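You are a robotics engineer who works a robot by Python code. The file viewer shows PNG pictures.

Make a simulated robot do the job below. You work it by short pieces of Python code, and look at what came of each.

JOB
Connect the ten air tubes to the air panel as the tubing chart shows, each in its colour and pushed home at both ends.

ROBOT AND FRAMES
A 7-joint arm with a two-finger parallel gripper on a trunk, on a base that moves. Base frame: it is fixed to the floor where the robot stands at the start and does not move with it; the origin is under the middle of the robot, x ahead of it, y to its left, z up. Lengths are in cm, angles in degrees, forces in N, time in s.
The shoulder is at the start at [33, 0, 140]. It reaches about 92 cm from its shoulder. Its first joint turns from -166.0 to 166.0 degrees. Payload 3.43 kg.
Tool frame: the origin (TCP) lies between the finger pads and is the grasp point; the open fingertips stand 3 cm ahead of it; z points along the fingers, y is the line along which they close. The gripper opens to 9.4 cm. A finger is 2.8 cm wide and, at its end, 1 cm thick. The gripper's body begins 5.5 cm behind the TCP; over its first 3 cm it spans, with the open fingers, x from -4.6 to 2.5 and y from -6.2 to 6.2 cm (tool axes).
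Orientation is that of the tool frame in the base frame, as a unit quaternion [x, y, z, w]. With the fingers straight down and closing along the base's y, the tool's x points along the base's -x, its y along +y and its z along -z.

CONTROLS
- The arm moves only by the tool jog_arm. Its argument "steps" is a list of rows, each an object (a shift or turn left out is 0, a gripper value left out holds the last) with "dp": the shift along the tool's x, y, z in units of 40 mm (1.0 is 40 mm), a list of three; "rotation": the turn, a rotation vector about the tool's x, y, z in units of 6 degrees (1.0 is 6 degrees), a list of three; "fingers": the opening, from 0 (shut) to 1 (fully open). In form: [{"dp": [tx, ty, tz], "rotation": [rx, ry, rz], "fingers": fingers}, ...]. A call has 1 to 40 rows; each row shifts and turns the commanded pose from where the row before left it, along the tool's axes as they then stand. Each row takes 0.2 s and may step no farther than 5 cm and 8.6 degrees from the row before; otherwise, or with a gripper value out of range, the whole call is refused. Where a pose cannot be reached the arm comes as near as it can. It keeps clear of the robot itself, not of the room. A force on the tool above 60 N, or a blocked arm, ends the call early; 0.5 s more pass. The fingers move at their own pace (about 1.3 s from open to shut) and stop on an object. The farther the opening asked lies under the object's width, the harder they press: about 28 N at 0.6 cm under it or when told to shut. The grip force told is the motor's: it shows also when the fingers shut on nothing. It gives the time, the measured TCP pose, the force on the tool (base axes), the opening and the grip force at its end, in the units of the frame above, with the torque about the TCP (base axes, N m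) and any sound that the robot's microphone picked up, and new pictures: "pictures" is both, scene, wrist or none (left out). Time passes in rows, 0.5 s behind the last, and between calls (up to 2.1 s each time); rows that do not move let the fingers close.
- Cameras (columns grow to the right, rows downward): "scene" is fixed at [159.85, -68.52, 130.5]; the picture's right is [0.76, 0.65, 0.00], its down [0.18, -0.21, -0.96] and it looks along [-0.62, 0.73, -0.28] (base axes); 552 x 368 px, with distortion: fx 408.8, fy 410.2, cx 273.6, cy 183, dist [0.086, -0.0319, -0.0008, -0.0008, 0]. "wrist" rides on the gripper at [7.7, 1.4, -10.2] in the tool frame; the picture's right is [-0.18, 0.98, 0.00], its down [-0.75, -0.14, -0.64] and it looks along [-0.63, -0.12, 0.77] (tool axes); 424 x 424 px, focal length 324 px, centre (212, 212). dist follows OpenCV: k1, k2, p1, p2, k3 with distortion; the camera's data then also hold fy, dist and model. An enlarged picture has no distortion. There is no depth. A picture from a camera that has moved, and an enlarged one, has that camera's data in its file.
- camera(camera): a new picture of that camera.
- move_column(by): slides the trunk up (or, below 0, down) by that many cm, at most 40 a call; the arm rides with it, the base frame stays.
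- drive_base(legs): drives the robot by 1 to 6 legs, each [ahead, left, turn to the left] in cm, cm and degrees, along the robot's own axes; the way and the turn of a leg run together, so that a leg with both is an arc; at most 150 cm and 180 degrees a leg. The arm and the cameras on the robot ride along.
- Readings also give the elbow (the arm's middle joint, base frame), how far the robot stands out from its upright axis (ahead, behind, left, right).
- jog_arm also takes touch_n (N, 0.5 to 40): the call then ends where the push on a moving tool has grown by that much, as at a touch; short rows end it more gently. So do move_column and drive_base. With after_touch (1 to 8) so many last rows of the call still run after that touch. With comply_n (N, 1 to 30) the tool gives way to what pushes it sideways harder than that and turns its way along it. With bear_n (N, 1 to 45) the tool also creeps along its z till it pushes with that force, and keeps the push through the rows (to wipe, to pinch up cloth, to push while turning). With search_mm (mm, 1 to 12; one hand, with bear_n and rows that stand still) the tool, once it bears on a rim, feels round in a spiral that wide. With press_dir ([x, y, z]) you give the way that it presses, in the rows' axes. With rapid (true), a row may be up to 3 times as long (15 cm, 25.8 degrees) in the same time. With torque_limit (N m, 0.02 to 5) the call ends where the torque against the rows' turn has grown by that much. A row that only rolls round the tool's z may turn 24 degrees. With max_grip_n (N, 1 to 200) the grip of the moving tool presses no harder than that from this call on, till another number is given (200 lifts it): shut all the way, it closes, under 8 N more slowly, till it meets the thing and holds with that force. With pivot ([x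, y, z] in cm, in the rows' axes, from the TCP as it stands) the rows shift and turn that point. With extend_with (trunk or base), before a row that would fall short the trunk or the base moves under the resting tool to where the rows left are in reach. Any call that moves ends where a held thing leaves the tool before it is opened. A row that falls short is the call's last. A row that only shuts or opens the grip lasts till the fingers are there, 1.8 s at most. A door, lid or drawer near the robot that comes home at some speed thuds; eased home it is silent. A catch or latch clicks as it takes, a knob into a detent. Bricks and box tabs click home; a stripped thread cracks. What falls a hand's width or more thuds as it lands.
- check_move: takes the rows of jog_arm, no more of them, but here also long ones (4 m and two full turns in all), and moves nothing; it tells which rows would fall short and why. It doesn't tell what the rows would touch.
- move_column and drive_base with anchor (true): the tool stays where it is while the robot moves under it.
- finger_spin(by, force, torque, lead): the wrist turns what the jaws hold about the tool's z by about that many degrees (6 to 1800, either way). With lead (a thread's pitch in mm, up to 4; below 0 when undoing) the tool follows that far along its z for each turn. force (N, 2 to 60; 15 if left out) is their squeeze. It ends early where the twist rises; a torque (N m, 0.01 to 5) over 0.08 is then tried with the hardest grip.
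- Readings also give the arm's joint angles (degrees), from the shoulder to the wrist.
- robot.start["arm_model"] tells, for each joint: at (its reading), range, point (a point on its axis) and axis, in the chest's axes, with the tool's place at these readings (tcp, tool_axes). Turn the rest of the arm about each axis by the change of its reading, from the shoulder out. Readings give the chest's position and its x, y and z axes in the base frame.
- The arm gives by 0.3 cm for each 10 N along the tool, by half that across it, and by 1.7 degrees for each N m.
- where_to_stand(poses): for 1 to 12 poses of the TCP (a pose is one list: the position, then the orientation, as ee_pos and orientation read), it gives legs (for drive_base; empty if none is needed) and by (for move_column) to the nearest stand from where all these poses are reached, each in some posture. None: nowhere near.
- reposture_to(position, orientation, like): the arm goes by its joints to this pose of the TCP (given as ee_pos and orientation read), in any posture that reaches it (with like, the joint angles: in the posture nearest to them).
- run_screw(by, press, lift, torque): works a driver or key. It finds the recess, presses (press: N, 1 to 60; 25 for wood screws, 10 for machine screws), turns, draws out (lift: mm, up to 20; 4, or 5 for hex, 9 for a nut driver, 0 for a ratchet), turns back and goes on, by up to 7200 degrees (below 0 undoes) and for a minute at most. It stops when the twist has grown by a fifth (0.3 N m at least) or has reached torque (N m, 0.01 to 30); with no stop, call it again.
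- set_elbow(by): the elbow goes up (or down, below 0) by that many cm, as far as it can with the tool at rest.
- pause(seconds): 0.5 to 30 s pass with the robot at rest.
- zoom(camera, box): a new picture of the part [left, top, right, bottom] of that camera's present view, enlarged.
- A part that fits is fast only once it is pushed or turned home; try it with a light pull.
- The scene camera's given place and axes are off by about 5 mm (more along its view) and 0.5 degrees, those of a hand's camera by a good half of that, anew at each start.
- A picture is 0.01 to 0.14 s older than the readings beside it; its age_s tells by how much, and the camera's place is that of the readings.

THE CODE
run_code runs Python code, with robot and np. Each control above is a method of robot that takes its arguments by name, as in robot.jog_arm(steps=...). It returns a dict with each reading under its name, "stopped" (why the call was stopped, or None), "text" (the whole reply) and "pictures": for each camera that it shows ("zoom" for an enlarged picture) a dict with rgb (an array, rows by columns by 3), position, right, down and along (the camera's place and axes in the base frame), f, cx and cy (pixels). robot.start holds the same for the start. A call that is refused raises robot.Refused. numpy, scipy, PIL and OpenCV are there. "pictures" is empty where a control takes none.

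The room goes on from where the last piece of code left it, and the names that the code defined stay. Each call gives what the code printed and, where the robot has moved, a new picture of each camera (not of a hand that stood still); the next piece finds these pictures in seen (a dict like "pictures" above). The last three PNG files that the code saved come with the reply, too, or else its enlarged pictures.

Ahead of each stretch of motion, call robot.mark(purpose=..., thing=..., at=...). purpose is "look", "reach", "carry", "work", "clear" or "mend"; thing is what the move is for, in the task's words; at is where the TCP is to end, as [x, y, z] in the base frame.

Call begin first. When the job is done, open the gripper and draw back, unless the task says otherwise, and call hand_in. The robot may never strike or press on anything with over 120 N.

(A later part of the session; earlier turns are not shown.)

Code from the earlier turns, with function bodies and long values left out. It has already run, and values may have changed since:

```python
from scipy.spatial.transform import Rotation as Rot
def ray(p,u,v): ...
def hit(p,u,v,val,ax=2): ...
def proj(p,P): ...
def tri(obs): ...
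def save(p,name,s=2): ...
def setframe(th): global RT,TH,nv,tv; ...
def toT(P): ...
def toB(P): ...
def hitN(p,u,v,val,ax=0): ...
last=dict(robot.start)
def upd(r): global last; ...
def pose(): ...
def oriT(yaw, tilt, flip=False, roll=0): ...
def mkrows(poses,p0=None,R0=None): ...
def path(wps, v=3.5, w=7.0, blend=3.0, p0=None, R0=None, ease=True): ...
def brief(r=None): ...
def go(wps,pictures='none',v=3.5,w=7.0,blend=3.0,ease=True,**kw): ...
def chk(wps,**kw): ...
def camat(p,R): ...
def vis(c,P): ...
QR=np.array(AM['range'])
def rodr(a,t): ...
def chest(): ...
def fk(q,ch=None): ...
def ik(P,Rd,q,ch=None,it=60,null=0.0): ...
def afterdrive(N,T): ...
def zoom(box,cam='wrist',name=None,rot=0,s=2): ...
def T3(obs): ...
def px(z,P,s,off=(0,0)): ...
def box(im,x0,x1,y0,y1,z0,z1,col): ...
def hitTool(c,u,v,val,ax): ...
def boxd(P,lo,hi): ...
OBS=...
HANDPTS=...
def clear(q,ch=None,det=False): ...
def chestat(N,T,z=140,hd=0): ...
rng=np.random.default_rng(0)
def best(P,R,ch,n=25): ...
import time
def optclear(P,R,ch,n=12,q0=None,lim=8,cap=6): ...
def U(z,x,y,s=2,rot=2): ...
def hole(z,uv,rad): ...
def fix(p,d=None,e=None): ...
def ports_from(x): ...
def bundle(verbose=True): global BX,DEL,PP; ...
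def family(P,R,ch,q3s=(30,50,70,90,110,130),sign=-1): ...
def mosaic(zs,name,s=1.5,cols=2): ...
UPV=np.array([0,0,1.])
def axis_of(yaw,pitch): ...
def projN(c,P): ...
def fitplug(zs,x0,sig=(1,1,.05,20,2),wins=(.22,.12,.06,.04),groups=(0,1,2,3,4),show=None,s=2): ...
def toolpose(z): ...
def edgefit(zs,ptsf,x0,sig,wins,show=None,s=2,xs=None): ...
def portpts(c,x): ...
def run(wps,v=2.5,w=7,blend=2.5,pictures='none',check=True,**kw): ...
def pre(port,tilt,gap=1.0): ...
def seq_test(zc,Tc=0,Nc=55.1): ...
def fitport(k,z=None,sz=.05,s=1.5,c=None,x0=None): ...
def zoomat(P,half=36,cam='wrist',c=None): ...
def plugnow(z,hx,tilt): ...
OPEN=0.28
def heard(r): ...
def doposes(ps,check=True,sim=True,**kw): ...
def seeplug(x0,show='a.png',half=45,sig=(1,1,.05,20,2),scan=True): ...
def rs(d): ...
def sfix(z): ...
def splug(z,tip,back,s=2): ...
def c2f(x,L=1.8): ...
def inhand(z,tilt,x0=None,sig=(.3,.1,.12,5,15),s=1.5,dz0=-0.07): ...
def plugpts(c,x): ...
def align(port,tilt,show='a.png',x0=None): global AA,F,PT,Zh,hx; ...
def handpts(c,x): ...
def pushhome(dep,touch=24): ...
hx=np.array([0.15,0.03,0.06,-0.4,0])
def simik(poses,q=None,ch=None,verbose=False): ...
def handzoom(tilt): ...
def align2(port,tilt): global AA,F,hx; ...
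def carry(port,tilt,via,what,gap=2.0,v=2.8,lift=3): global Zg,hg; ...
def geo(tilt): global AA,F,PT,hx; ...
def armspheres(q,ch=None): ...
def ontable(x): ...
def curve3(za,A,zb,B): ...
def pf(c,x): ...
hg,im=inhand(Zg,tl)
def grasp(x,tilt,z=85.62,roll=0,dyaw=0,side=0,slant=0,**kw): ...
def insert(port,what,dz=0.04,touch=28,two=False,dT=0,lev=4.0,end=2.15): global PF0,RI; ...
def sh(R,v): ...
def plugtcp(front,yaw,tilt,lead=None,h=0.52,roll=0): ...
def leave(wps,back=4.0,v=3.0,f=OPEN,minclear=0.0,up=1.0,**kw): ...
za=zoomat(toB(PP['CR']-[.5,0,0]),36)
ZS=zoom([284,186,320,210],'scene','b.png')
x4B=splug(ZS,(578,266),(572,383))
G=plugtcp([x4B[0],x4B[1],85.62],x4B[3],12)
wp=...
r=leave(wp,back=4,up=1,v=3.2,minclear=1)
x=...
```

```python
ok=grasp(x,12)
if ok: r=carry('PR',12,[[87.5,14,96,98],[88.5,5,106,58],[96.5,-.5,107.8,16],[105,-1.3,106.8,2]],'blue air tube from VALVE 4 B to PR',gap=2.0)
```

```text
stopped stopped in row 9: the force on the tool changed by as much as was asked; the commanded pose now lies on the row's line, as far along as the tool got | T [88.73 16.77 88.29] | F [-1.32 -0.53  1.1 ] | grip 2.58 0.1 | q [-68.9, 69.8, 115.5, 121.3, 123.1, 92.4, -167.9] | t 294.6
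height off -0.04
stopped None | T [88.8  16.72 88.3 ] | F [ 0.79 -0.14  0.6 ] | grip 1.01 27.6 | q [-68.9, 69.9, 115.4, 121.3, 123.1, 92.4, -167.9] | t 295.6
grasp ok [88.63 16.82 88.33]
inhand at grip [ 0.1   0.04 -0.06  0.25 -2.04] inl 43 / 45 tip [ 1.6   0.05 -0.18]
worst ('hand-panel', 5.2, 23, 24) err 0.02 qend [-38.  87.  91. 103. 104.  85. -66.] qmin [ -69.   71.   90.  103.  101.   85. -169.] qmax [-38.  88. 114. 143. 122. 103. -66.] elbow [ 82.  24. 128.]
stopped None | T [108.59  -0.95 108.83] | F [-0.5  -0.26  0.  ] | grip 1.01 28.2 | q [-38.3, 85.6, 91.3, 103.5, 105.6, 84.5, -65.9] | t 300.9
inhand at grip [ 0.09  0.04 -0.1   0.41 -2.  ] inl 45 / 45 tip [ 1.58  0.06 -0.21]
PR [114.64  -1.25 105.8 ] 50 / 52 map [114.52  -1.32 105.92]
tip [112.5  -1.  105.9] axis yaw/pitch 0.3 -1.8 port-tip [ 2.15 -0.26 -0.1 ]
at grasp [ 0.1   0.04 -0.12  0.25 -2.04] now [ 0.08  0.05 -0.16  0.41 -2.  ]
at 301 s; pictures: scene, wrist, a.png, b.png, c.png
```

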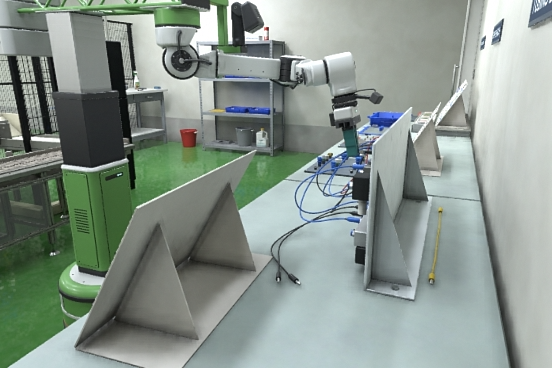

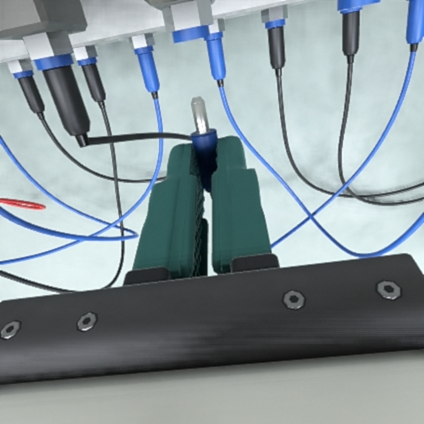

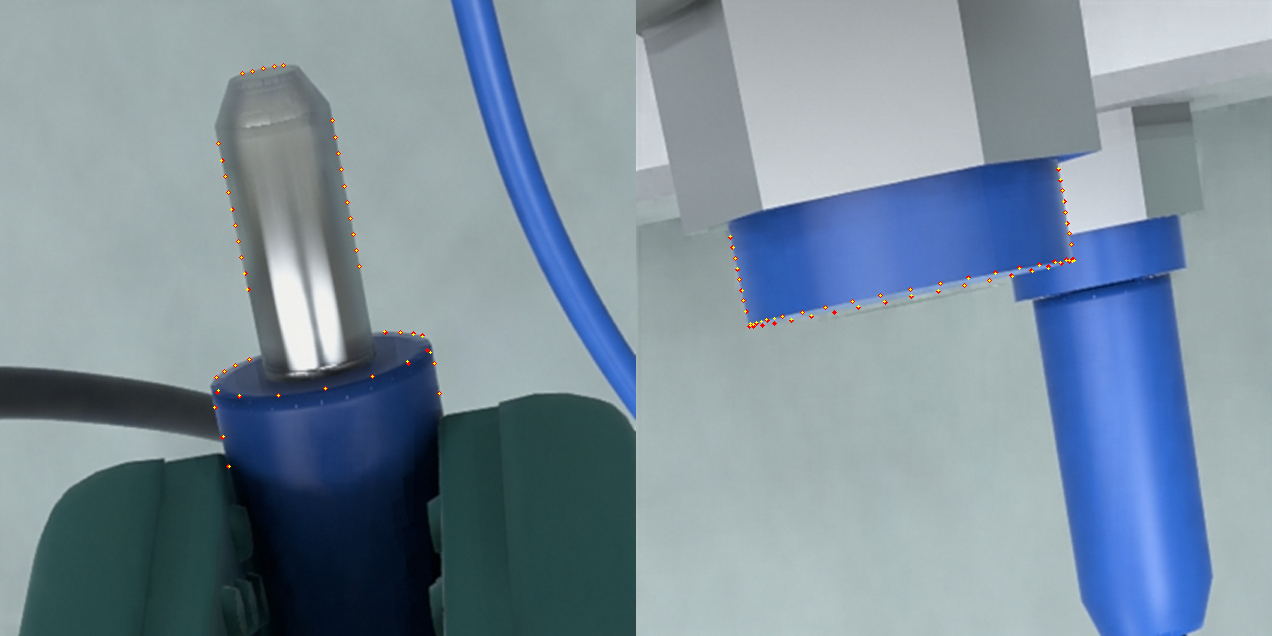

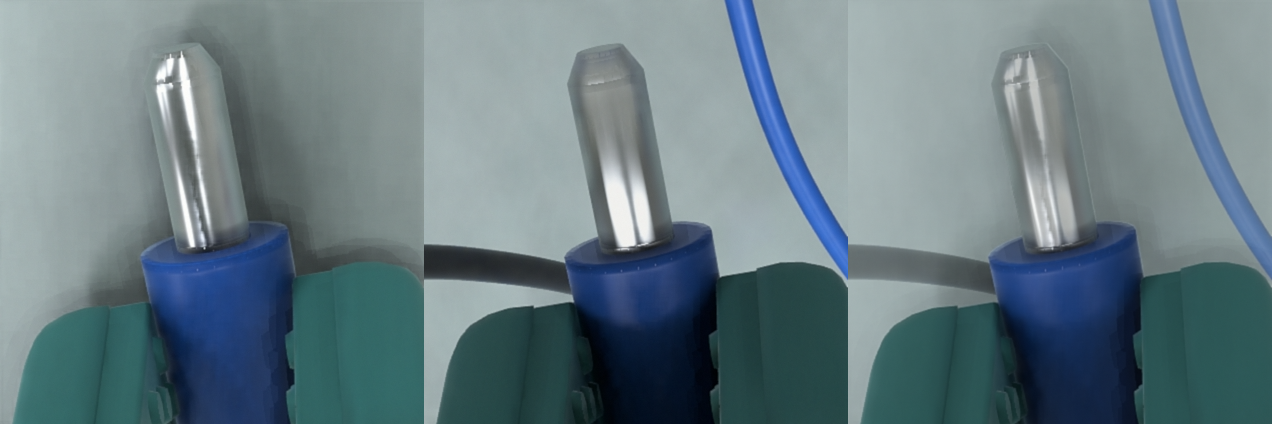

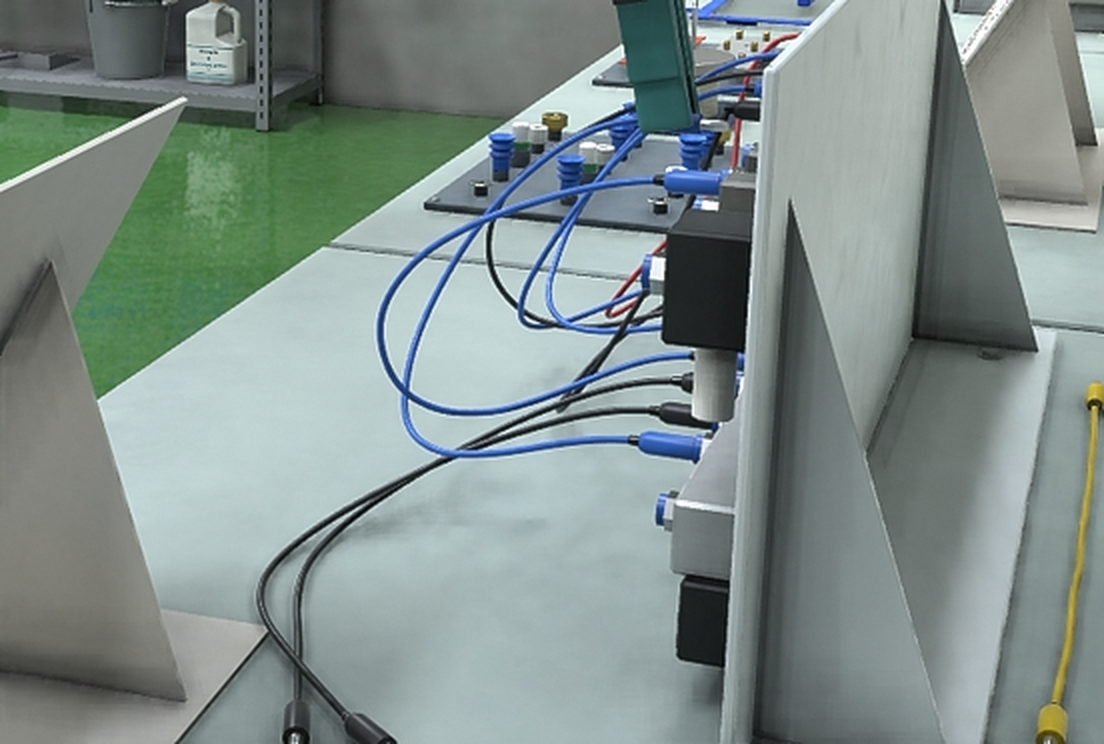

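```python
geo(12)
ok=insert('PR','blue air tube into PR',dz=-0.03)
za=zoomat(toB(PP['PR']-[.5,0,0]),36);save(za['rgb'],'a.png',1)
ZS=zoom([266,258,311,288],'scene','b.png')
ZS2=zoom([230,200,380,300],'scene','c.png')
```

```text
port-tip [ 2.15 -0.26 -0.13]
stopped None | T [112.27  -1.35 108.77] | F [-19.06   4.05  -0.6 ] | grip 1.01 27.5 | q [-33.3, 86.0, 90.9, 92.7, 103.6, 83.7, -60.2] | t 304.0
PR ['heard: snap'] depth 1.53 [ 1.53 -0.14  0.1 ] M [-0.02, 0.41, 0.06]
at 304 s; pictures: scene, wrist, a.png, b.png, c.png
```

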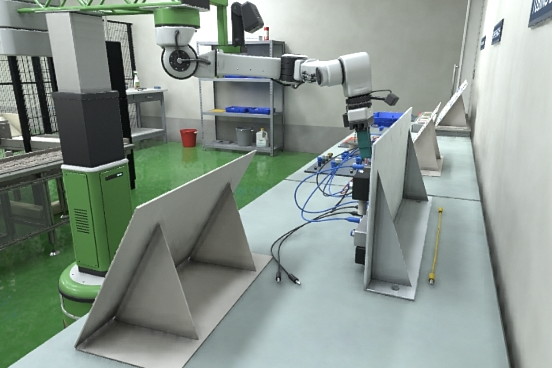

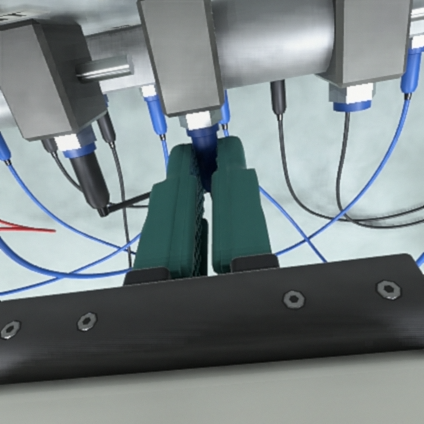

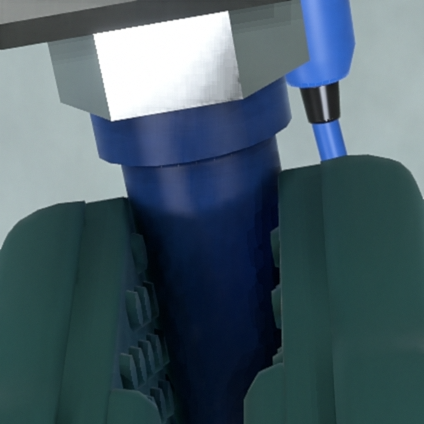

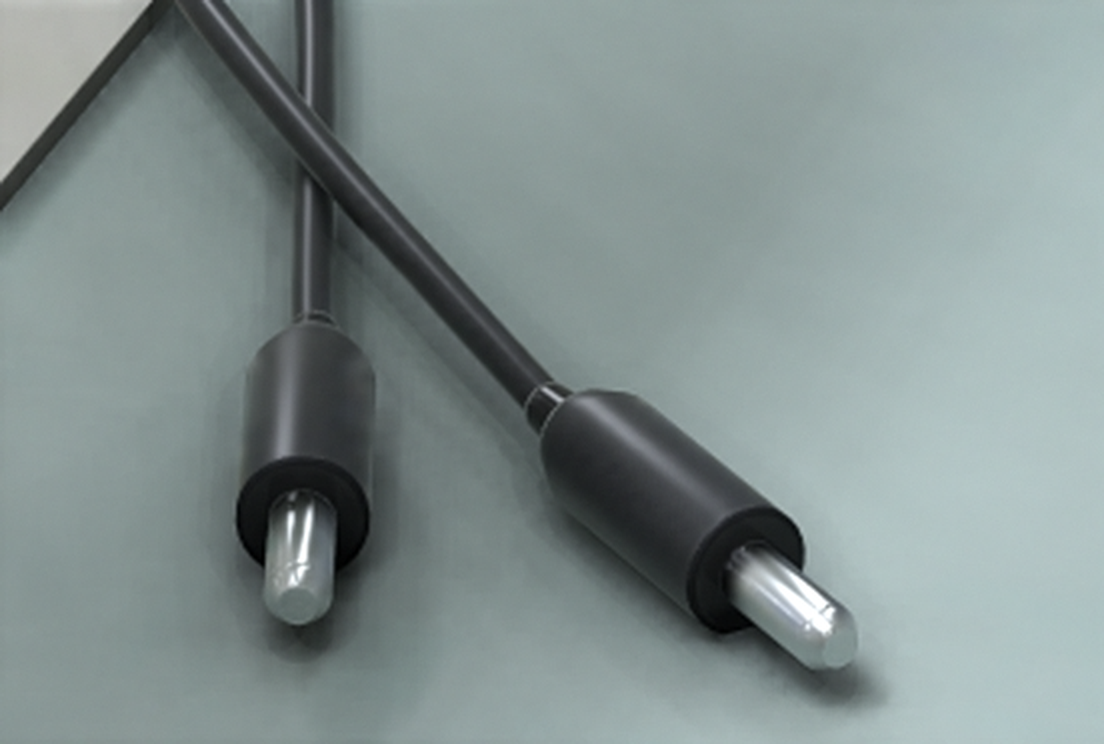

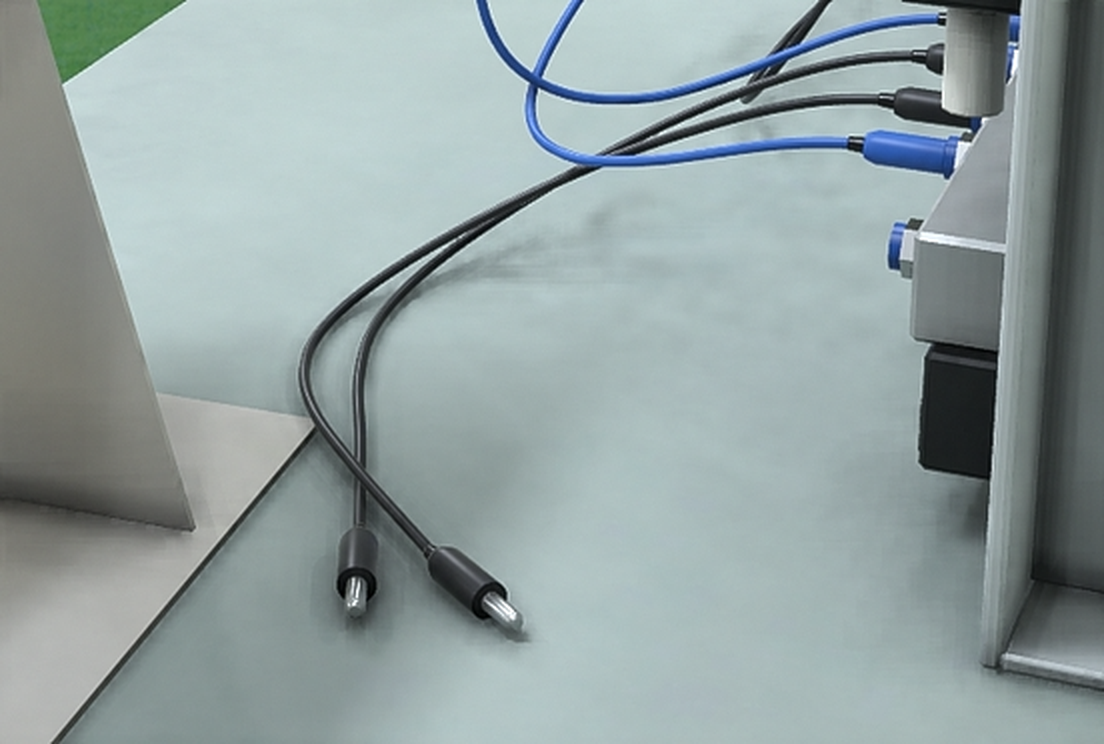

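```python
xa=splug(ZS,(840,645),(542,408));xb=splug(ZS,(297,604),(313,330));print(xa,xb)
za=zoom([284,130,424,270],'wrist','a.png')
zb=zoom([285,208,335,241],'scene','b.png')
zc=zoom([265,225,310,255],'scene','c.png')
```

```text
[105.51 -37.99  85.62 -37.13   0.  ] [101.66 -38.5   85.62 -69.62   0.  ]
at 304 s; pictures: a.png, b.png, c.png
```

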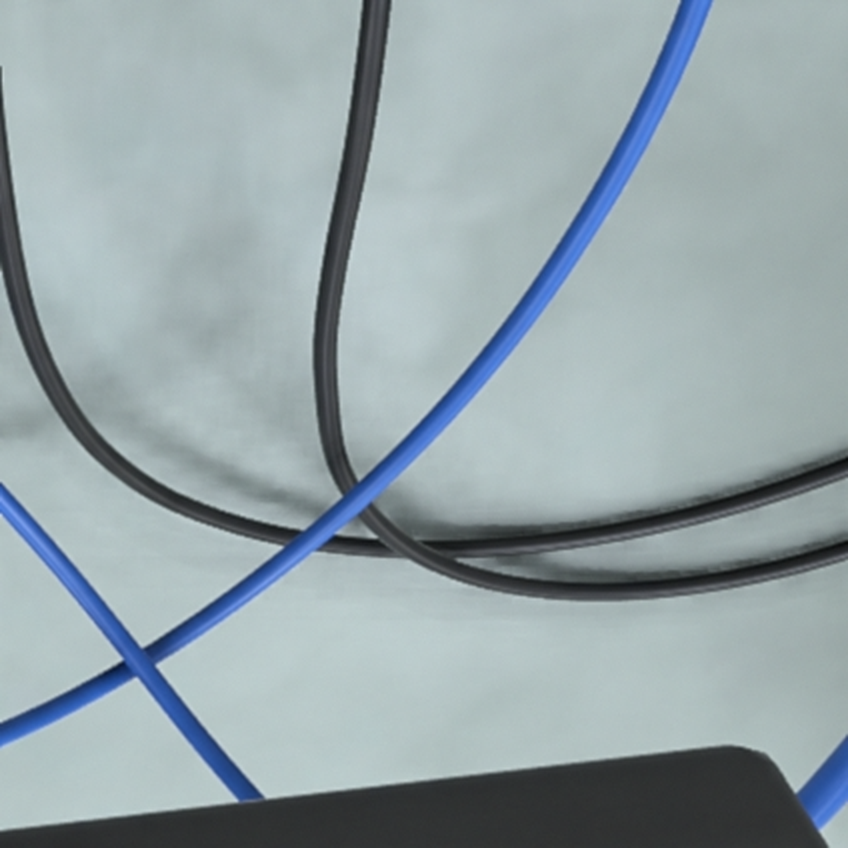

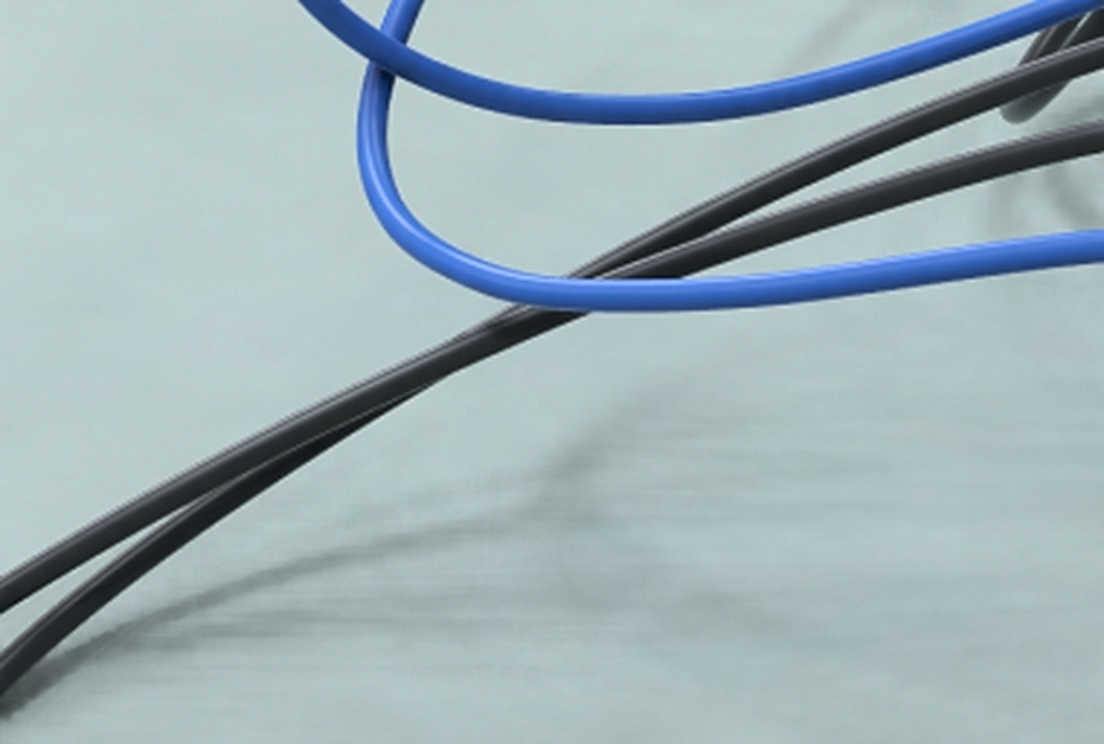

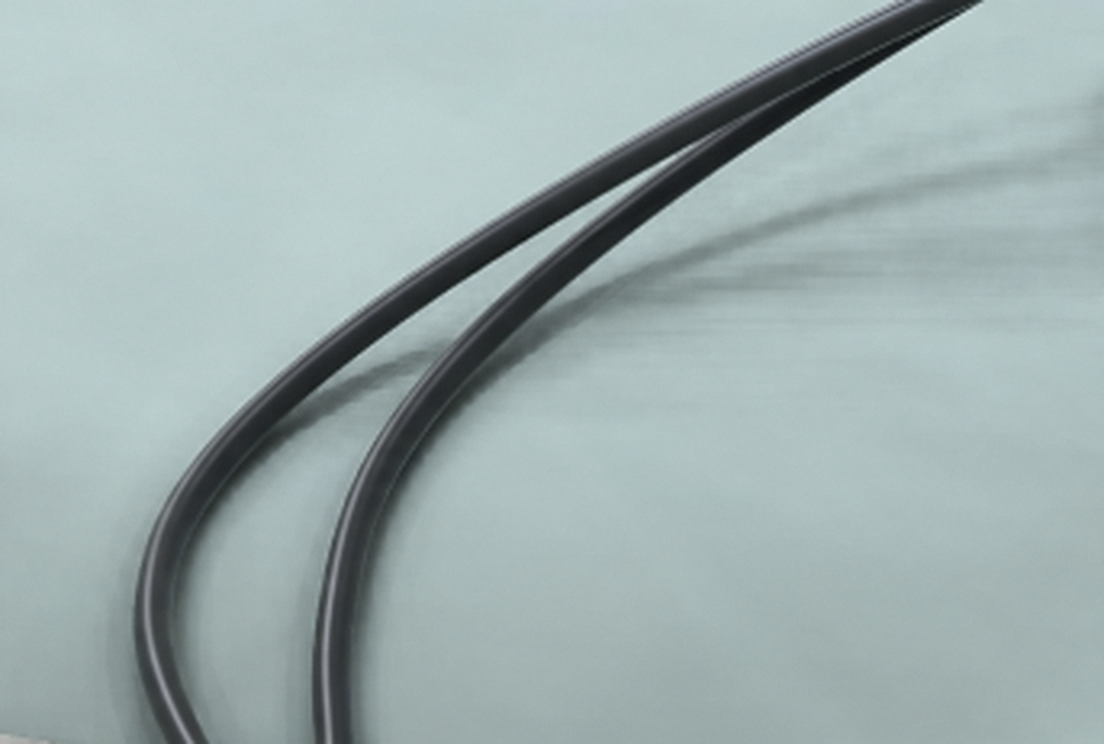

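```python
ZY=zoom([350,190,470,310],'scene','a.png')
ZY1=zoom([410,258,455,288],'scene','b.png')
ZY2=zoom([418,198,463,228],'scene','c.png')
p,R,pts,axs=fk(np.array(last['joint angles']))
print([toT(x).round(1) for x in pts],toT(p))
print({k:v for k,v in last.items() if k not in('pictures','text')})
```

```text
[array([ 49.9,   4.8, 141.1]), array([ 49.9,   4.8, 131.1]), array([ 59.2,  10.9, 130.3]), array([ 82.9,  21.9, 128.5]), array([ 91.5,  14.8, 128.1]), array([108.3,  -1.3, 128.9]), array([109.7,  -1.3, 122. ])] [112.26  -1.34 108.77]
{'stopped': None, 'time_s': 304.0, 'ee_pos': [107.59, 32.1, 108.77], 'orientation': [0.984, 0.151, 0.097, -0.014], 'contact_force': [-19.4, -1.8, -0.6], 'moment': [-0.02, 0.41, 0.06], 'grip_width': 1.01, 'finger_force': 27.5, 'joint angles': [-33.3, 86.0, 90.9, 92.7, 103.6, 83.7, -60.2], 'elbow': [72.48, 45.41, 128.32], 'trunk travel left (down, up)': [-50.6, 10.4], 'robot x, y, heading': [14.57, 9.55, 17.2], 'stands out': [103.4, 45.0, 34.7, 34.1], 'chest position': [46.23, 19.43, 131.08], 'chest axes': [[0.9553, 0.2958, 0.0003], [-0.2958, 0.9553, -0.0002], [-0.0004, 0.0001, 1.0]], 'arm_model': {'at': [-23.4, 58.43, 86.49, 106.7, -60.24, -101.57, -79.23], 'range': [[-164.0, 164.0], [-66.0, 124.0], [-147.0, 147.0], [2.0, 147.0], [-164.0, 164.0], [-115.0, 115.0], [-172.0, 172.0]], 'point': [[-0.03, 0.0, 10.03], [-0.03, 0.0, 0.03], [8.68, 3.76, -5.8], [30.58, 9.16, -19.19], [35.78, -0.73, -18.91], [33.53, -23.47, -14.42], [33.53, -23.47, -21.42]], 'axis': [[0.0002, 0.0, -1.0], [0.3971, -0.9178, 0.0001], [0.7821, 0.3384, -0.5233], [-0.455, -0.2637, -0.8505], [0.1831, -0.9624, 0.2004], [-0.9824, -0.1869, -0.0002], [0.0001, 0.0002, -1.0]], 'slides': [False, False, False, False, False, False, False], 'tcp': [33.53, -23.46, -34.92], 'tool_axes':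 [[-1.0, -0.0001, -0.0001], [-0.0001, 1.0, 0.0002], [0.0001, 0.0002, -1.0]]}, "joints allow a turn about the tool's z of": [230.0, -130.0], 'stopped in row 7': "the force on the tool changed by as much as was asked; the commanded pose now lies on the row's line, as far along as the tool got", 'mean force': [-0.83, 0.11, 1.8], 'heard': 'snap', 'stopped in row 9': "the force on the tool changed by as much as was asked; the commanded pose now lies on the row's line, as far along as the tool got", 'stopped in row 6': "the force on the tool changed by as much as was asked; the commanded pose now lies on the row's line, as far along as the tool got", 'stopped in row 5': "the force on the tool changed by as much as was asked; the commanded pose now lies on the row's line, as far along as the tool got", 'stopped in row 8': "the force on the tool changed by as much as was asked; the commanded pose now lies on the row's line, as far along as the tool got"}
at 304 s; pictures: a.png, b.png, c.png
```

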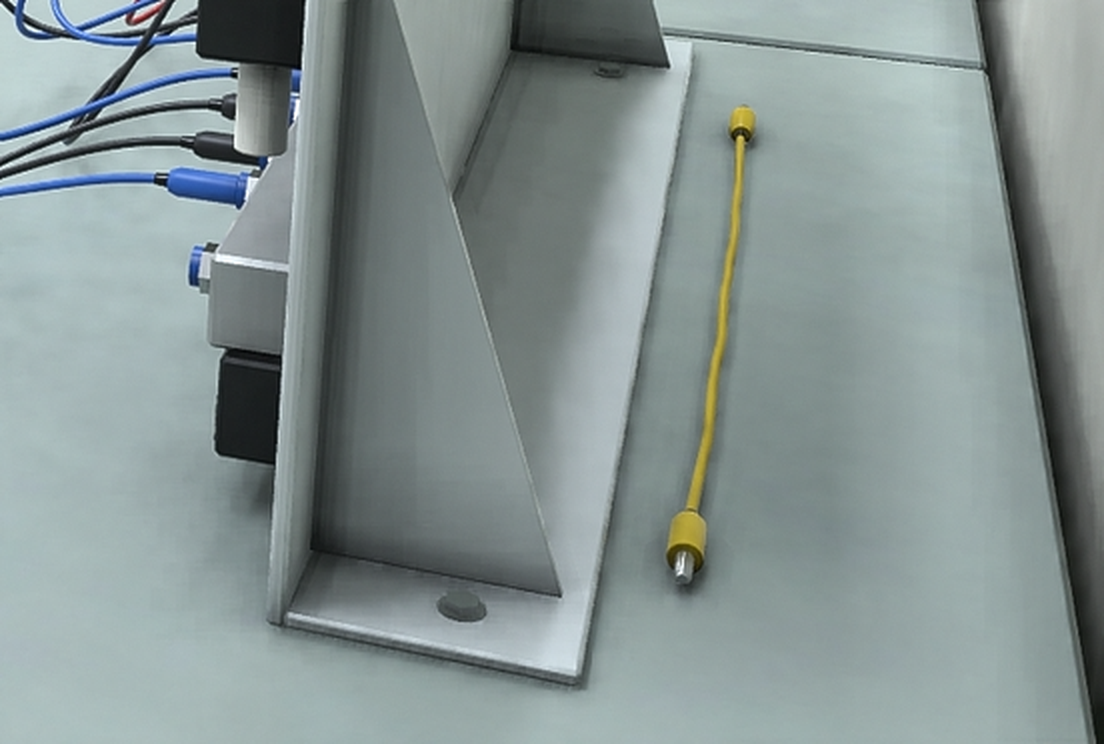

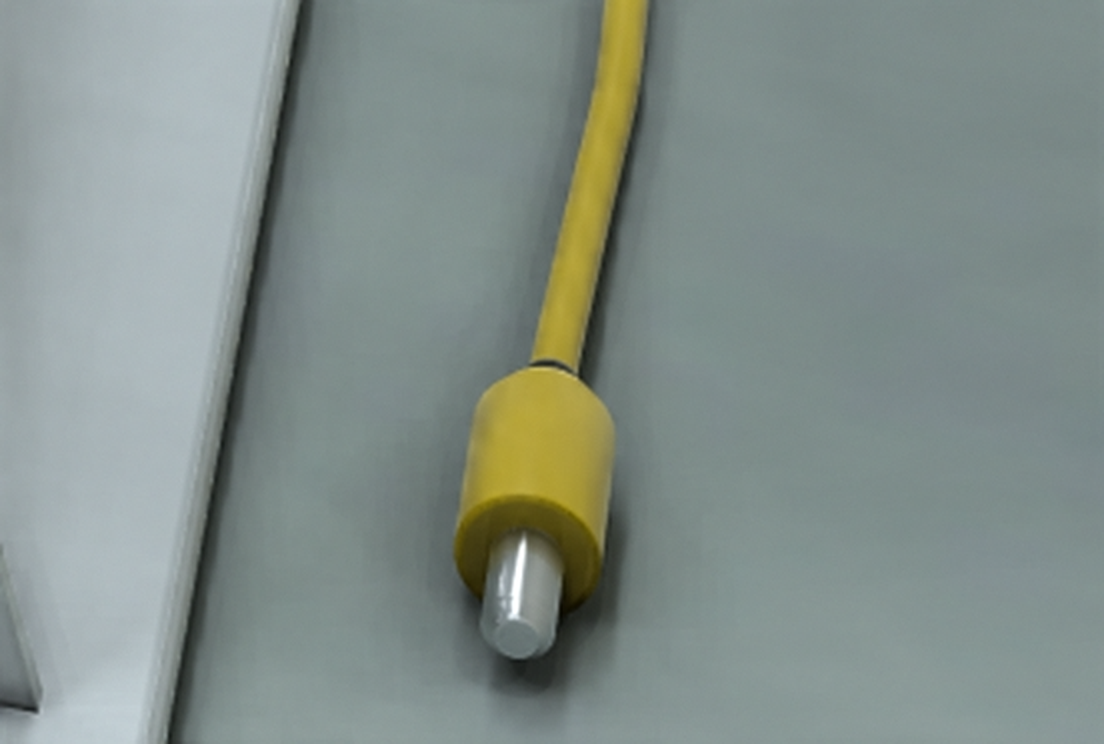

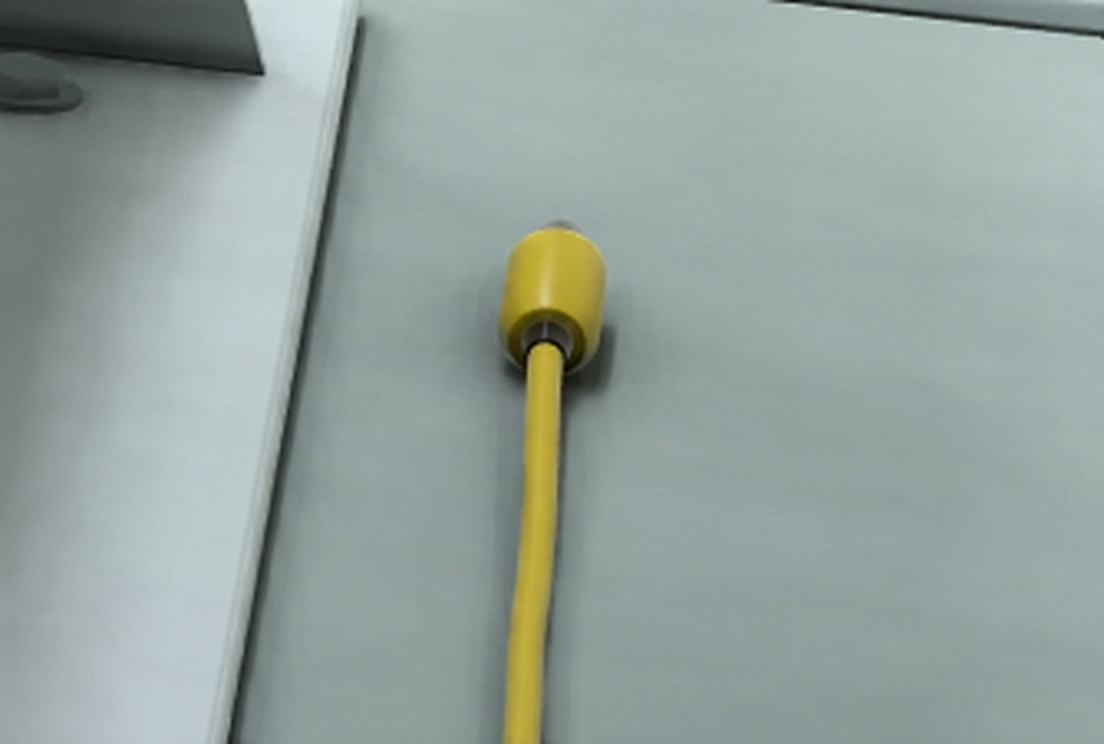

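```python
xy1=splug(ZY1,(517,638),(553,385));xy2=splug(ZY2,(559,240),(545,345));print(xy1,xy2)
for nm,uv,zz in [('foot corner',(580,676),85.4),('gusset tip',(561,596),85.4),('gusset root',(312,548),85.4),('plate corner',(272,623),85),('plate back',(285,625),85),('foot far',(692,42),85.4),('table back',(1088,740),85),('table back far',(985,70),85),('gusset far tip',(670,67),85.4)]:
    print(nm,toT(hit(*U(sfix(ZY),*uv,2,0),zz)).round(1))
print(HANDPTS.round(1).tolist())
```

```text
[132.43 -26.19  85.62 -90.94   0.  ] [132.98  22.72  85.62  89.3    0.  ]
foot corner [129.7 -35.3  85.4]
gusset tip [128.7 -30.3  85.4]
gusset root [120.2 -30.3  85.4]
plate corner [119.8 -35.2  85. ]
plate back [120.2 -35.1  85. ]
foot far [130.   36.   85.4]
table back [144.5 -32.4  85. ]
table back far [145.2  38.1  85. ]
gusset far tip [129.1  30.8  85.4]
[[-2.6, -4.7, -5.5], [-2.6, -4.7, -11.0], [-2.6, 0.0, -5.5], [-2.6, 0.0, -11.0], [-2.6, 4.7, -5.5], [-2.6, 4.7, -11.0], [2.6, -4.7, -5.5], [2.6, -4.7, -11.0], [2.6, 0.0, -5.5], [2.6, 0.0, -11.0], [2.6, 4.7, -5.5], [2.6, 4.7, -11.0], [-4.6, -1.5, -6.0], [-4.6, -1.5, -10.5], [-4.6, 1.5, -6.0], [-4.6, 1.5, -10.5], [9.3, -0.0, -9.1], [11.5, 0.4, -11.7], [6.8, -0.5, -11.3], [8.9, -0.1, -13.9], [8.7, 3.3, -9.1], [10.9, 3.7, -11.7], [6.1, 2.8, -11.3], [8.3, 3.2, -13.9]]
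at 304 s; pictures: none, as the robot has not moved
```

```python
OBS['panel']=([119.7,-35.5,85],[120.8,35.6,116.3])
for i,(n_,z_) in enumerate([(128.9,88.5),(127.8,91.5),(126.8,94.5),(125.7,97.5),(124.6,100.5),(123.6,103.5),(122.5,107),(121.5,111)]):
    OBS['gus0%d'%i]=([120,-30.7,85],[n_,-29.7,z_])
OBS['wall']=([144.5,-200,0],[200,200,300])
# which way does roll lean?
R=oriT(-90,0,True,8);print(toT(R.apply([0,0,-20.5])))
t0=time.time()
for tl,rl in [(0,0),(0,-7),(10,-7)]:
    G=plugtcp([132.43,-26.19,85.62],-90.9,tl,roll=rl)
    for (Ns,Ts) in [(75,-60),(85,-60),(85,-45)]:
        res=optclear(G[0],G[1],chestat(Ns,Ts,141),n=5)
        print(tl,rl,Ns,Ts,res[:1],round(time.time()-t0))
```

```text
[-2.85  0.   20.3 ]
0 0 75 -60 [] 0
0 0 85 -60 [(np.float64(-4.0), ('arm-panel', np.float64(-4.0)), [117.0, -50.0, -101.0, 58.0, 129.0, 78.0, 95.0], [101.0, -36.0, 118.0])] 2
0 0 85 -45 [(np.float64(-0.7), ('arm-panel', np.float64(-0.7)), [4.0, 83.0, -139.0, 86.0, 84.0, -41.0, -1.0], [122.0, -45.0, 134.0])] 5
0 -7 75 -60 [] 5
0 -7 85 -60 [(np.float64(-0.4), ('arm-panel', np.float64(-0.4)), [-47.0, 77.0, 139.0, 49.0, 64.0, 53.0, 94.0], [111.0, -36.0, 130.0])] 7
0 -7 85 -45 [(np.float64(0.2), ('arm-wall', np.float64(0.2)), [3.0, 78.0, -139.0, 54.0, -61.0, 49.0, 133.0], [121.0, -44.0, 131.0])] 8
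10 -7 75 -60 [] 9
10 -7 85 -60 [(np.float64(-4.1), ('arm-panel', np.float64(-4.1)), [-32.0, 64.0, -101.0, 23.0, 90.0, -74.0, -32.0], [111.0, -39.0, 124.0])] 11
10 -7 85 -45 [(np.float64(-4.2), ('arm-cyl', np.float64(-4.2)), [-32.0, 32.0, -1.0, 59.0, -4.0, -102.0, -57.0], [104.0, -33.0, 111.0])] 12
at 304 s; pictures: none, as the robot has not moved
```

```python
def revgrasp(front,yaw,tilt,flip=True,roll=0,back=0.9,h=.52):
    # fingers lean back against the plug's heading by 'tilt' (>0); the low corner of the fingertips 'back' behind the sleeve's front
    R=oriT(yaw,-tilt,flip,roll);a=toB([np.cos(np.radians(yaw)),np.sin(np.radians(yaw)),0])
    low=toB(front)-a*back-UPV*h
    return low-R.apply([1.4 if flip else -1.4,0,3]),R
t0=time.time()
for tl in (25,35,45):
  for flip in (True,):
    G=revgrasp([132.43,-26.19,85.62],-90.9,tl,flip)
    H=np.array([toT(G[0]+G[1].apply(h)) for h in HANDPTS]);print(tl,flip,'tcp',toT(G[0]),'hand clear',min((boxd(H,lo,hi).min().round(1),k) for k,(lo,hi) in OBS.items()))
    for (Ns,Ts) in [(72,-45),(72,-60),(80,-50)]:
        res=optclear(G[0],G[1],chestat(Ns,Ts,138),n=6)
        for r_ in res[:3]: print('  ',Ns,Ts,r_,round(time.time()-t0))
```

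```text
25 True tcp [132.44 -25.29  88.41] hand clear (np.float64(0.8), 'gus01')
   72 -45 (np.float64(2.7), ('hand-gus01', np.float64(0.8)), [8.0, 70.0, -129.0, 31.0, -34.0, 47.0, 92.0], [106.0, -47.0, 123.0]) 3
   72 -45 (np.float64(-3.7), ('arm-panel', np.float64(-3.7)), [-31.0, 59.0, 67.0, 32.0, -29.0, -76.0, -95.0], [102.0, -31.0, 120.0]) 3
   72 -45 (np.float64(-3.8), ('arm-panel', np.float64(-3.8)), [-7.0, 43.0, -21.0, 49.0, 37.0, -80.0, -68.0], [99.0, -40.0, 113.0]) 3
   80 -50 (np.float64(4.5), ('hand-gus01', np.float64(0.8)), [17.0, 45.0, -67.0, 55.0, -116.0, 67.0, 118.0], [107.0, -55.0, 113.0]) 5
   80 -50 (np.float64(-3.3), ('arm-panel', np.float64(-3.3)), [-54.0, 47.0, 87.0, 72.0, 156.0, 89.0, 68.0], [99.0, -30.0, 113.0]) 5
   80 -50 (np.float64(-3.3), ('arm-panel', np.float64(-3.3)), [126.0, -47.0, -93.0, 72.0, 156.0, 89.0, 68.0], [99.0, -30.0, 113.0]) 5
35 True tcp [132.44 -25.86  88.36] hand clear (np.float64(0.4), 'gus01')
   72 -45 (np.float64(-0.4), ('arm-panel', np.float64(-0.4)), [153.0, -52.0, -98.0, 44.0, 156.0, 83.0, 62.0], [100.0, -35.0, 116.0]) 8
   72 -45 (np.float64(-3.5), ('arm-panel', np.float64(-3.5)), [-0.0, 42.0, -27.0, 50.0, 51.0, -77.0, -72.0], [99.0, -43.0, 113.0]) 8
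   72 -45 (np.float64(-3.5), ('arm-panel', np.float64(-3.5)), [-0.0, 42.0, -27.0, 50.0, 51.0, -77.0, -72.0], [99.0, -43.0, 113.0]) 8
   80 -50 (np.float64(6.5), ('hand-gus01', np.float64(0.4)), [15.0, 76.0, -139.0, 63.0, -18.0, 25.0, 86.0], [115.0, -57.0, 126.0]) 12
   80 -50 (np.float64(5.5), ('hand-gus01', np.float64(0.4)), [23.0, 52.0, -89.0, 54.0, -87.0, 52.0, 110.0], [108.0, -58.0, 115.0]) 12
   80 -50 (np.float64(1.0), ('hand-gus01', np.float64(0.4)), [12.0, 81.0, -131.0, 78.0, 126.0, -19.0, -52.0], [116.0, -55.0, 130.0]) 12
45 True tcp [132.43 -26.42  88.21] hand clear (np.float64(1.4), 'gus01')
   72 -45 (np.float64(3.9), ('hand-gus01', np.float64(1.4)), [5.0, 52.0, -46.0, 12.0, -89.0, 66.0, 72.0], [103.0, -45.0, 117.0]) 15
   72 -45 (np.float64(2.0), ('hand-gus01', np.float64(1.4)), [-22.0, 53.0, 90.0, 37.0, 156.0, 83.0, 56.0], [101.0, -37.0, 116.0]) 15
   72 -45 (np.float64(2.0), ('hand-gus01', np.float64(1.4)), [-22.0, 53.0, 90.0, 37.0, 156.0, 83.0, 56.0], [101.0, -37.0, 116.0]) 15
   80 -50 (np.float64(2.9), ('hand-gus01', np.float64(1.4)), [24.0, 67.0, -113.0, 77.0, 114.0, -29.0, -59.0], [112.0, -61.0, 122.0]) 16
   80 -50 (np.float64(-0.9), ('arm-cyl', np.float64(-0.9)), [132.0, -55.0, -71.0, 70.0, 156.0, 92.0, 48.0], [103.0, -30.0, 116.0]) 16
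   80 -50 (np.float64(-3.6), ('arm-chart8', np.float64(-3.6)), [-30.0, 29.0, 45.0, 59.0, -156.0, 89.0, 78.0], [99.0, -42.0, 107.0]) 16
at 304 s; pictures: none, as the robot has not moved
```

```python
def fam(P,R,ch,q3s,sign=1,show=True):
    Rd=R.as_matrix();out=[];qp=None
    for q3 in q3s:
        bestq=None
        for tr in range(16):
            q=np.array([rng.uniform(-30,60),rng.uniform(30,100),q3,rng.uniform(50,120),rng.uniform(-150,150),sign*rng.uniform(20,100),rng.uniform(-170,170)])
            if tr==0 and qp is not None: q=qp.copy();q[2]=q3
            idx=[0,1,3,4,5,6]
            for it in range(40):
                p,Rm,pts,axs=fk(q,ch);e=np.r_[(P-p)/30,Rot.from_matrix(Rd@Rm.T).as_rotvec()]
                if np.linalg.norm(e)<1e-3:break
                J=np.vstack([np.cross(axs,p-pts).T/30,axs.T])[:,idx];dq=np.linalg.solve(J.T@J+1e-3*np.eye(6),J.T@e);dq*=min(1,.5/np.abs(dq).max());q[idx]+=np.degrees(dq)
            q=(q+180)%360-180
            if np.linalg.norm(e)<2e-3 and q[5]*sign>0 and q[3]>10 and q[1]>0: bestq=q;break
        if bestq is not None:
            qp=bestq;c=aclear(bestq,ch);out.append((bestq,c))
            if show: print('   ',bestq.round().astype(int),c,'elbow',toT(pts[3]).round(),'' if (bestq>=QR[:,0]).all() and (bestq<=QR[:,1]).all() else 'LIMIT')
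    return out
def aclear(q,ch):
    S,p,R=armspheres(q,ch);o={k:(boxd(S[:,:3],lo,hi)-S[:,3]) for k,(lo,hi) in OBS.items()}
    k=min(o,key=lambda k:o[k].min());return k,round(float(o[k].min()),1),int(o[k].argmin())
KP={'A':plugtcp([xa[0],xa[1],85.62],xa[3],12),'PF':plugtcp(PP['PF'],0,12),'C':plugtcp([xb[0],xb[1],85.62],xb[3],12),'CF':plugtcp(PP['CF'],0,12),
'E':revgrasp([132.43,-26.19,85.62],-90.9,35,False),'G':plugtcp([130,-42,85.62],80,36),'V5':plugtcp(PP['V5'],0,36),'I':plugtcp([106,-62,85.62],-100,12),'EJ':plugtcp(PP['EJ'],0,12)}
ch=chestat(78,-52,139)
for k,(P_,R_) in KP.items():
    print(k);fam(P_,R_,ch,(-80,-100,-120,-140))
```

```text
A
    [  31   59 -120  113 -140   87  132] ('chart8', 2.4, 19) elbow [106. -65. 118.] 
    [   3   84 -140  110 -124   58  162] ('chart8', 2.4, 19) elbow [115. -51. 133.] 
PF
    [ -13   71  -80   82 -122   97   90] ('panel', 7.7, 22) elbow [112. -41. 128.] 
    [ -14   86 -100   80 -104   81   97] ('panel', 7.7, 22) elbow [113. -39. 136.] 
    [ -19  100 -120   80  -86   64   98] ('panel', 7.7, 22) elbow [112. -37. 144.] 
    [ -28  111 -140   81  -68   49   94] ('panel', 7.7, 22) elbow [108. -33. 150.] 
C
    [  27   58 -120  111 -134   90  167] ('chart8', 1.5, 19) elbow [107. -63. 118.] 
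    [   0   83 -140  109 -116   59 -169] ('chart8', 1.5, 19) elbow [115. -50. 132.] 
CF
    [   7   63  -80  104 -127  105   88] ('panel', 7.7, 11) elbow [112. -52. 123.] 
    [   5   85 -100  102 -109   83  100] ('panel', 7.7, 22) elbow [115. -51. 135.] 
    [  -3  105 -120  102  -93   61  105] ('panel', 7.7, 22) elbow [114. -47. 147.] 
    [ -14  118 -140  102  -79   42  103] ('panel', 7.7, 22) elbow [110. -41. 154.] 
E
    [ 15  50 -80  43 -89  54 -76] ('gus03', 3.3, 22) elbow [107. -56. 116.] 
    [  15   58 -100   44  -68   45  -77] ('gus03', 3.3, 22) elbow [109. -57. 119.] 
    [  14   65 -120   47  -44   37  -83] ('gus03', 3.3, 22) elbow [111. -57. 122.] 
    [  10   73 -140   54  -11   28  -98] ('gus03', 3.3, 22) elbow [113. -56. 126.] 
G
    [  49   41  -80   64 -102   64  -76] ('chart8', -2.0, 5) elbow [ 97. -68. 112.] 
    [  49   53 -100   63  -83   51  -76] ('chart8', 1.9, 5) elbow [100. -71. 116.] 
    [  45   64 -120   65  -58   37  -82] ('chart8', 8.0, 5) elbow [103. -73. 121.] 
    [  38   75 -140   71  -22   24 -101] ('table', 10.3, 22) elbow [107. -72. 127.] 
V5
    [  53    6 -100  120  160   94   42] ('chartg3', -7.2, 8) elbow [ 83. -53. 102.] 
    [  76    3 -120  121  158   92   39] ('chartg3', -6.6, 9) elbow [ 81. -51. 102.] 
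    [  97    2 -140  121  158   91   38] ('chartg3', -6.7, 9) elbow [ 81. -51. 102.] 
I
    [  75   60 -120  111 -136   87  149] ('chart8', 1.0, 10) elbow [ 89. -81. 119.] 
    [  49   84 -140  109 -119   58  175] ('chartg1', 8.5, 22) elbow [104. -78. 132.] LIMIT
EJ
    [  25   56  -80  118 -131  111   80] ('panel', 7.8, 22) elbow [108. -62. 119.] 
    [  22   83 -100  116 -112   85   97] ('panel', 7.8, 22) elbow [113. -62. 134.] 
    [  12  107 -120  115 -100   59  105] ('panel', 7.8, 22) elbow [114. -56. 148.] 
    [  -2  122 -140  115  -90   38  108] ('panel', 7.8, 22) elbow [111. -48. 156.]
at 304 s; pictures: none, as the robot has not moved
```

```python
def scan(P,R,ch,n=60,minc=1.0,show=True):
    out=[]
    for i in range(n):
        q=np.array([rng.uniform(-70,70),rng.uniform(20,115),rng.uniform(-145,145),rng.uniform(40,130),rng.uniform(-160,160),rng.uniform(-110,110),rng.uniform(-170,170)])
        q,e,a,pts=ik(P,R,q,ch,it=40)
        if e>.2 or a>.5 or q[1]<0: continue
        c=aclear(q,ch)
        if c[1]>=minc: out.append((q,c,toT(pts[3])))
    out.sort(key=lambda o:(np.sign(o[0][5]),o[0][2]))
    if show:
        for q,c,e in out: print('   ',q.round().astype(int),c,e.round())
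    return out
for st in [(78,-52,139),(70,-45,139),(62,-50,139)]:
    print(st);scan(*KP['V5'],chestat(*st),n=90,minc=1.5)
```

```text
(78, -52, 139)
    [-126   42  102  107  -52  -60 -162] ('chart7', 2.0, 13) [ 67. -30. 111.]
    [-111   69  116  106  -57  -37  172] ('chart8', 2.5, 19) [ 69. -19. 124.]
    [-111   69  117  106  -57  -36  172] ('chart8', 2.5, 19) [ 69. -19. 124.]
    [-111   69  117  106  -57  -36  172] ('chart8', 2.5, 19) [ 69. -19. 124.]
    [-111   69  117  106  -57  -36  172] ('chart8', 2.5, 19) [ 69. -19. 124.]
    [-111   69  117  106  -57  -36  172] ('chart8', 2.5, 19) [ 69. -19. 124.]
    [-107   74  120  106  -56  -32  165] ('chart8', 2.5, 19) [ 71. -17. 127.]
    [-103   80  123  107  -53  -28  156] ('chart8', 2.5, 19) [ 73. -16. 130.]
    [-102   81  124  107  -52  -27  153] ('chart8', 2.5, 19) [ 74. -16. 131.]
    [-90  92 133 110 -31 -21 118] ('chart8', 2.5, 19) [ 81. -15. 138.]
    [-89  93 134 111 -28 -21 113] ('chart8', 2.5, 19) [ 81. -15. 139.]
    [-88  94 135 111 -25 -21 109] ('chart8', 2.5, 19) [ 82. -15. 139.]
    [-85  96 138 113 -17 -21  98] ('chart8', 2.5, 19) [ 84. -15. 140.]
    [-75 102 147 117   4 -26  68] ('chart8', 2.5, 19) [ 89. -17. 144.]
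    [-75 102 147 117   4 -26  68] ('chart8', 2.5, 19) [ 90. -17. 144.]
    [ -25   99 -147  107 -129   62  153] ('chart8', 2.5, 19) [111. -34. 142.]
    [ -20   97 -142  107 -131   66  148] ('chart8', 2.5, 19) [112. -37. 140.]
    [   9   67 -111  111 -153   93  111] ('chart8', 2.5, 19) [112. -54. 123.]
    [   9   66 -110  111 -154   94  110] ('chart8', 2.5, 19) [111. -54. 123.]
    [  16   56 -104  113 -163   98   98] ('chart8', 2.5, 19) [108. -57. 117.]
    [  17   54 -103  113 -164   98   96] ('chart8', 2.5, 19) [107. -57. 116.]
    [  17   54 -103  113 -164   98   96] ('chart8', 2.5, 19) [107. -57. 116.]
    [  17   54 -103  113 -164   98   96] ('chart8', 2.5, 19) [107. -57. 116.]
    [  17   54 -103  113 -164   98   96] ('chart8', 2.5, 19) [107. -57. 116.]
(70, -45, 139)
    [-111   33   94  107  -39  -67 -171] ('chart8', 2.5, 19) [ 66. -25. 108.]
    [-110   34   94  107  -39  -66 -172] ('chart8', 2.5, 19) [ 66. -25. 108.]
    [-103   50  102  106  -43  -56  172] ('chart8', 2.5, 19) [ 67. -17. 114.]
    [-84  81 122 107 -39 -35 129] ('chart8', 2.5, 19) [ 77.  -9. 131.]
    [-84  81 122 107 -39 -35 128] ('chart8', 2.5, 19) [ 77.  -9. 131.]
    [-82  83 124 107 -37 -34 124] ('chart8', 2.5, 19) [ 78.  -9. 133.]
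    [-81  84 125 107 -36 -33 121] ('chart8', 2.5, 19) [ 79.  -9. 133.]
    [-73  92 133 109 -26 -30  99] ('chart8', 2.5, 19) [ 84. -10. 138.]
    [-67  96 138 111 -19 -30  85] ('chart8', 2.5, 19) [ 87. -12. 140.]
    [-57 102 147 113  -5 -32  61] ('chart8', 2.6, 19) [ 92. -15. 144.]
    [  -6   98 -143  106 -138   59  139] ('chart8', 2.5, 19) [107. -39. 141.]
    [  15   80 -121  108 -147   75  113] ('chart8', 2.5, 19) [106. -51. 131.]
    [  27   64 -109  110 -157   84   94] ('chart8', 2.5, 19) [101. -57. 122.]
(62, -50, 139)
    [ -89   42   81   88  -47  -58 -172] ('chart8', 2.5, 19) [ 66. -25. 112.]
    [-76  81 121  86 -62 -25 150] ('chart8', 2.5, 19) [ 74. -16. 131.]
    [-66  92 134  87 -55 -16 126] ('chart8', 2.5, 19) [ 79. -17. 138.]
    [-65  93 135  87 -51 -15 120] ('chart8', 2.5, 19) [ 80. -18. 138.]
    [-63  94 137  88 -48 -14 114] ('chart8', 2.5, 19) [ 81. -18. 139.]
    [-61  96 139  89 -42 -14 105] ('chart8', 2.5, 19) [ 82. -19. 140.]
    [-60  96 140  89 -40 -14 103] ('chart8', 2.5, 19) [ 82. -19. 140.]
    [-60  96 140  89 -40 -14 103] ('chart8', 2.5, 19) [ 82. -19. 140.]
    [-59  97 141  90 -36 -14  97] ('chart8', 2.5, 19) [ 83. -19. 141.]
    [   4   85 -123   88 -136   62  108] ('chart8', 2.5, 19) [ 99. -50. 134.]
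    [   5   85 -123   88 -136   62  108] ('chart8', 2.5, 19) [ 99. -50. 134.]
    [  10   78 -114   89 -142   68  100] ('chart8', 2.5, 19) [ 98. -53. 130.]
    [  12   74 -110   90 -145   71   96] ('chart8', 2.5, 19) [ 97. -54. 128.]
    [  14   70 -106   90 -148   73   92] ('chart8', 2.5, 19) [ 96. -55. 126.]
at 304 s; pictures: none, as the robot has not moved
```

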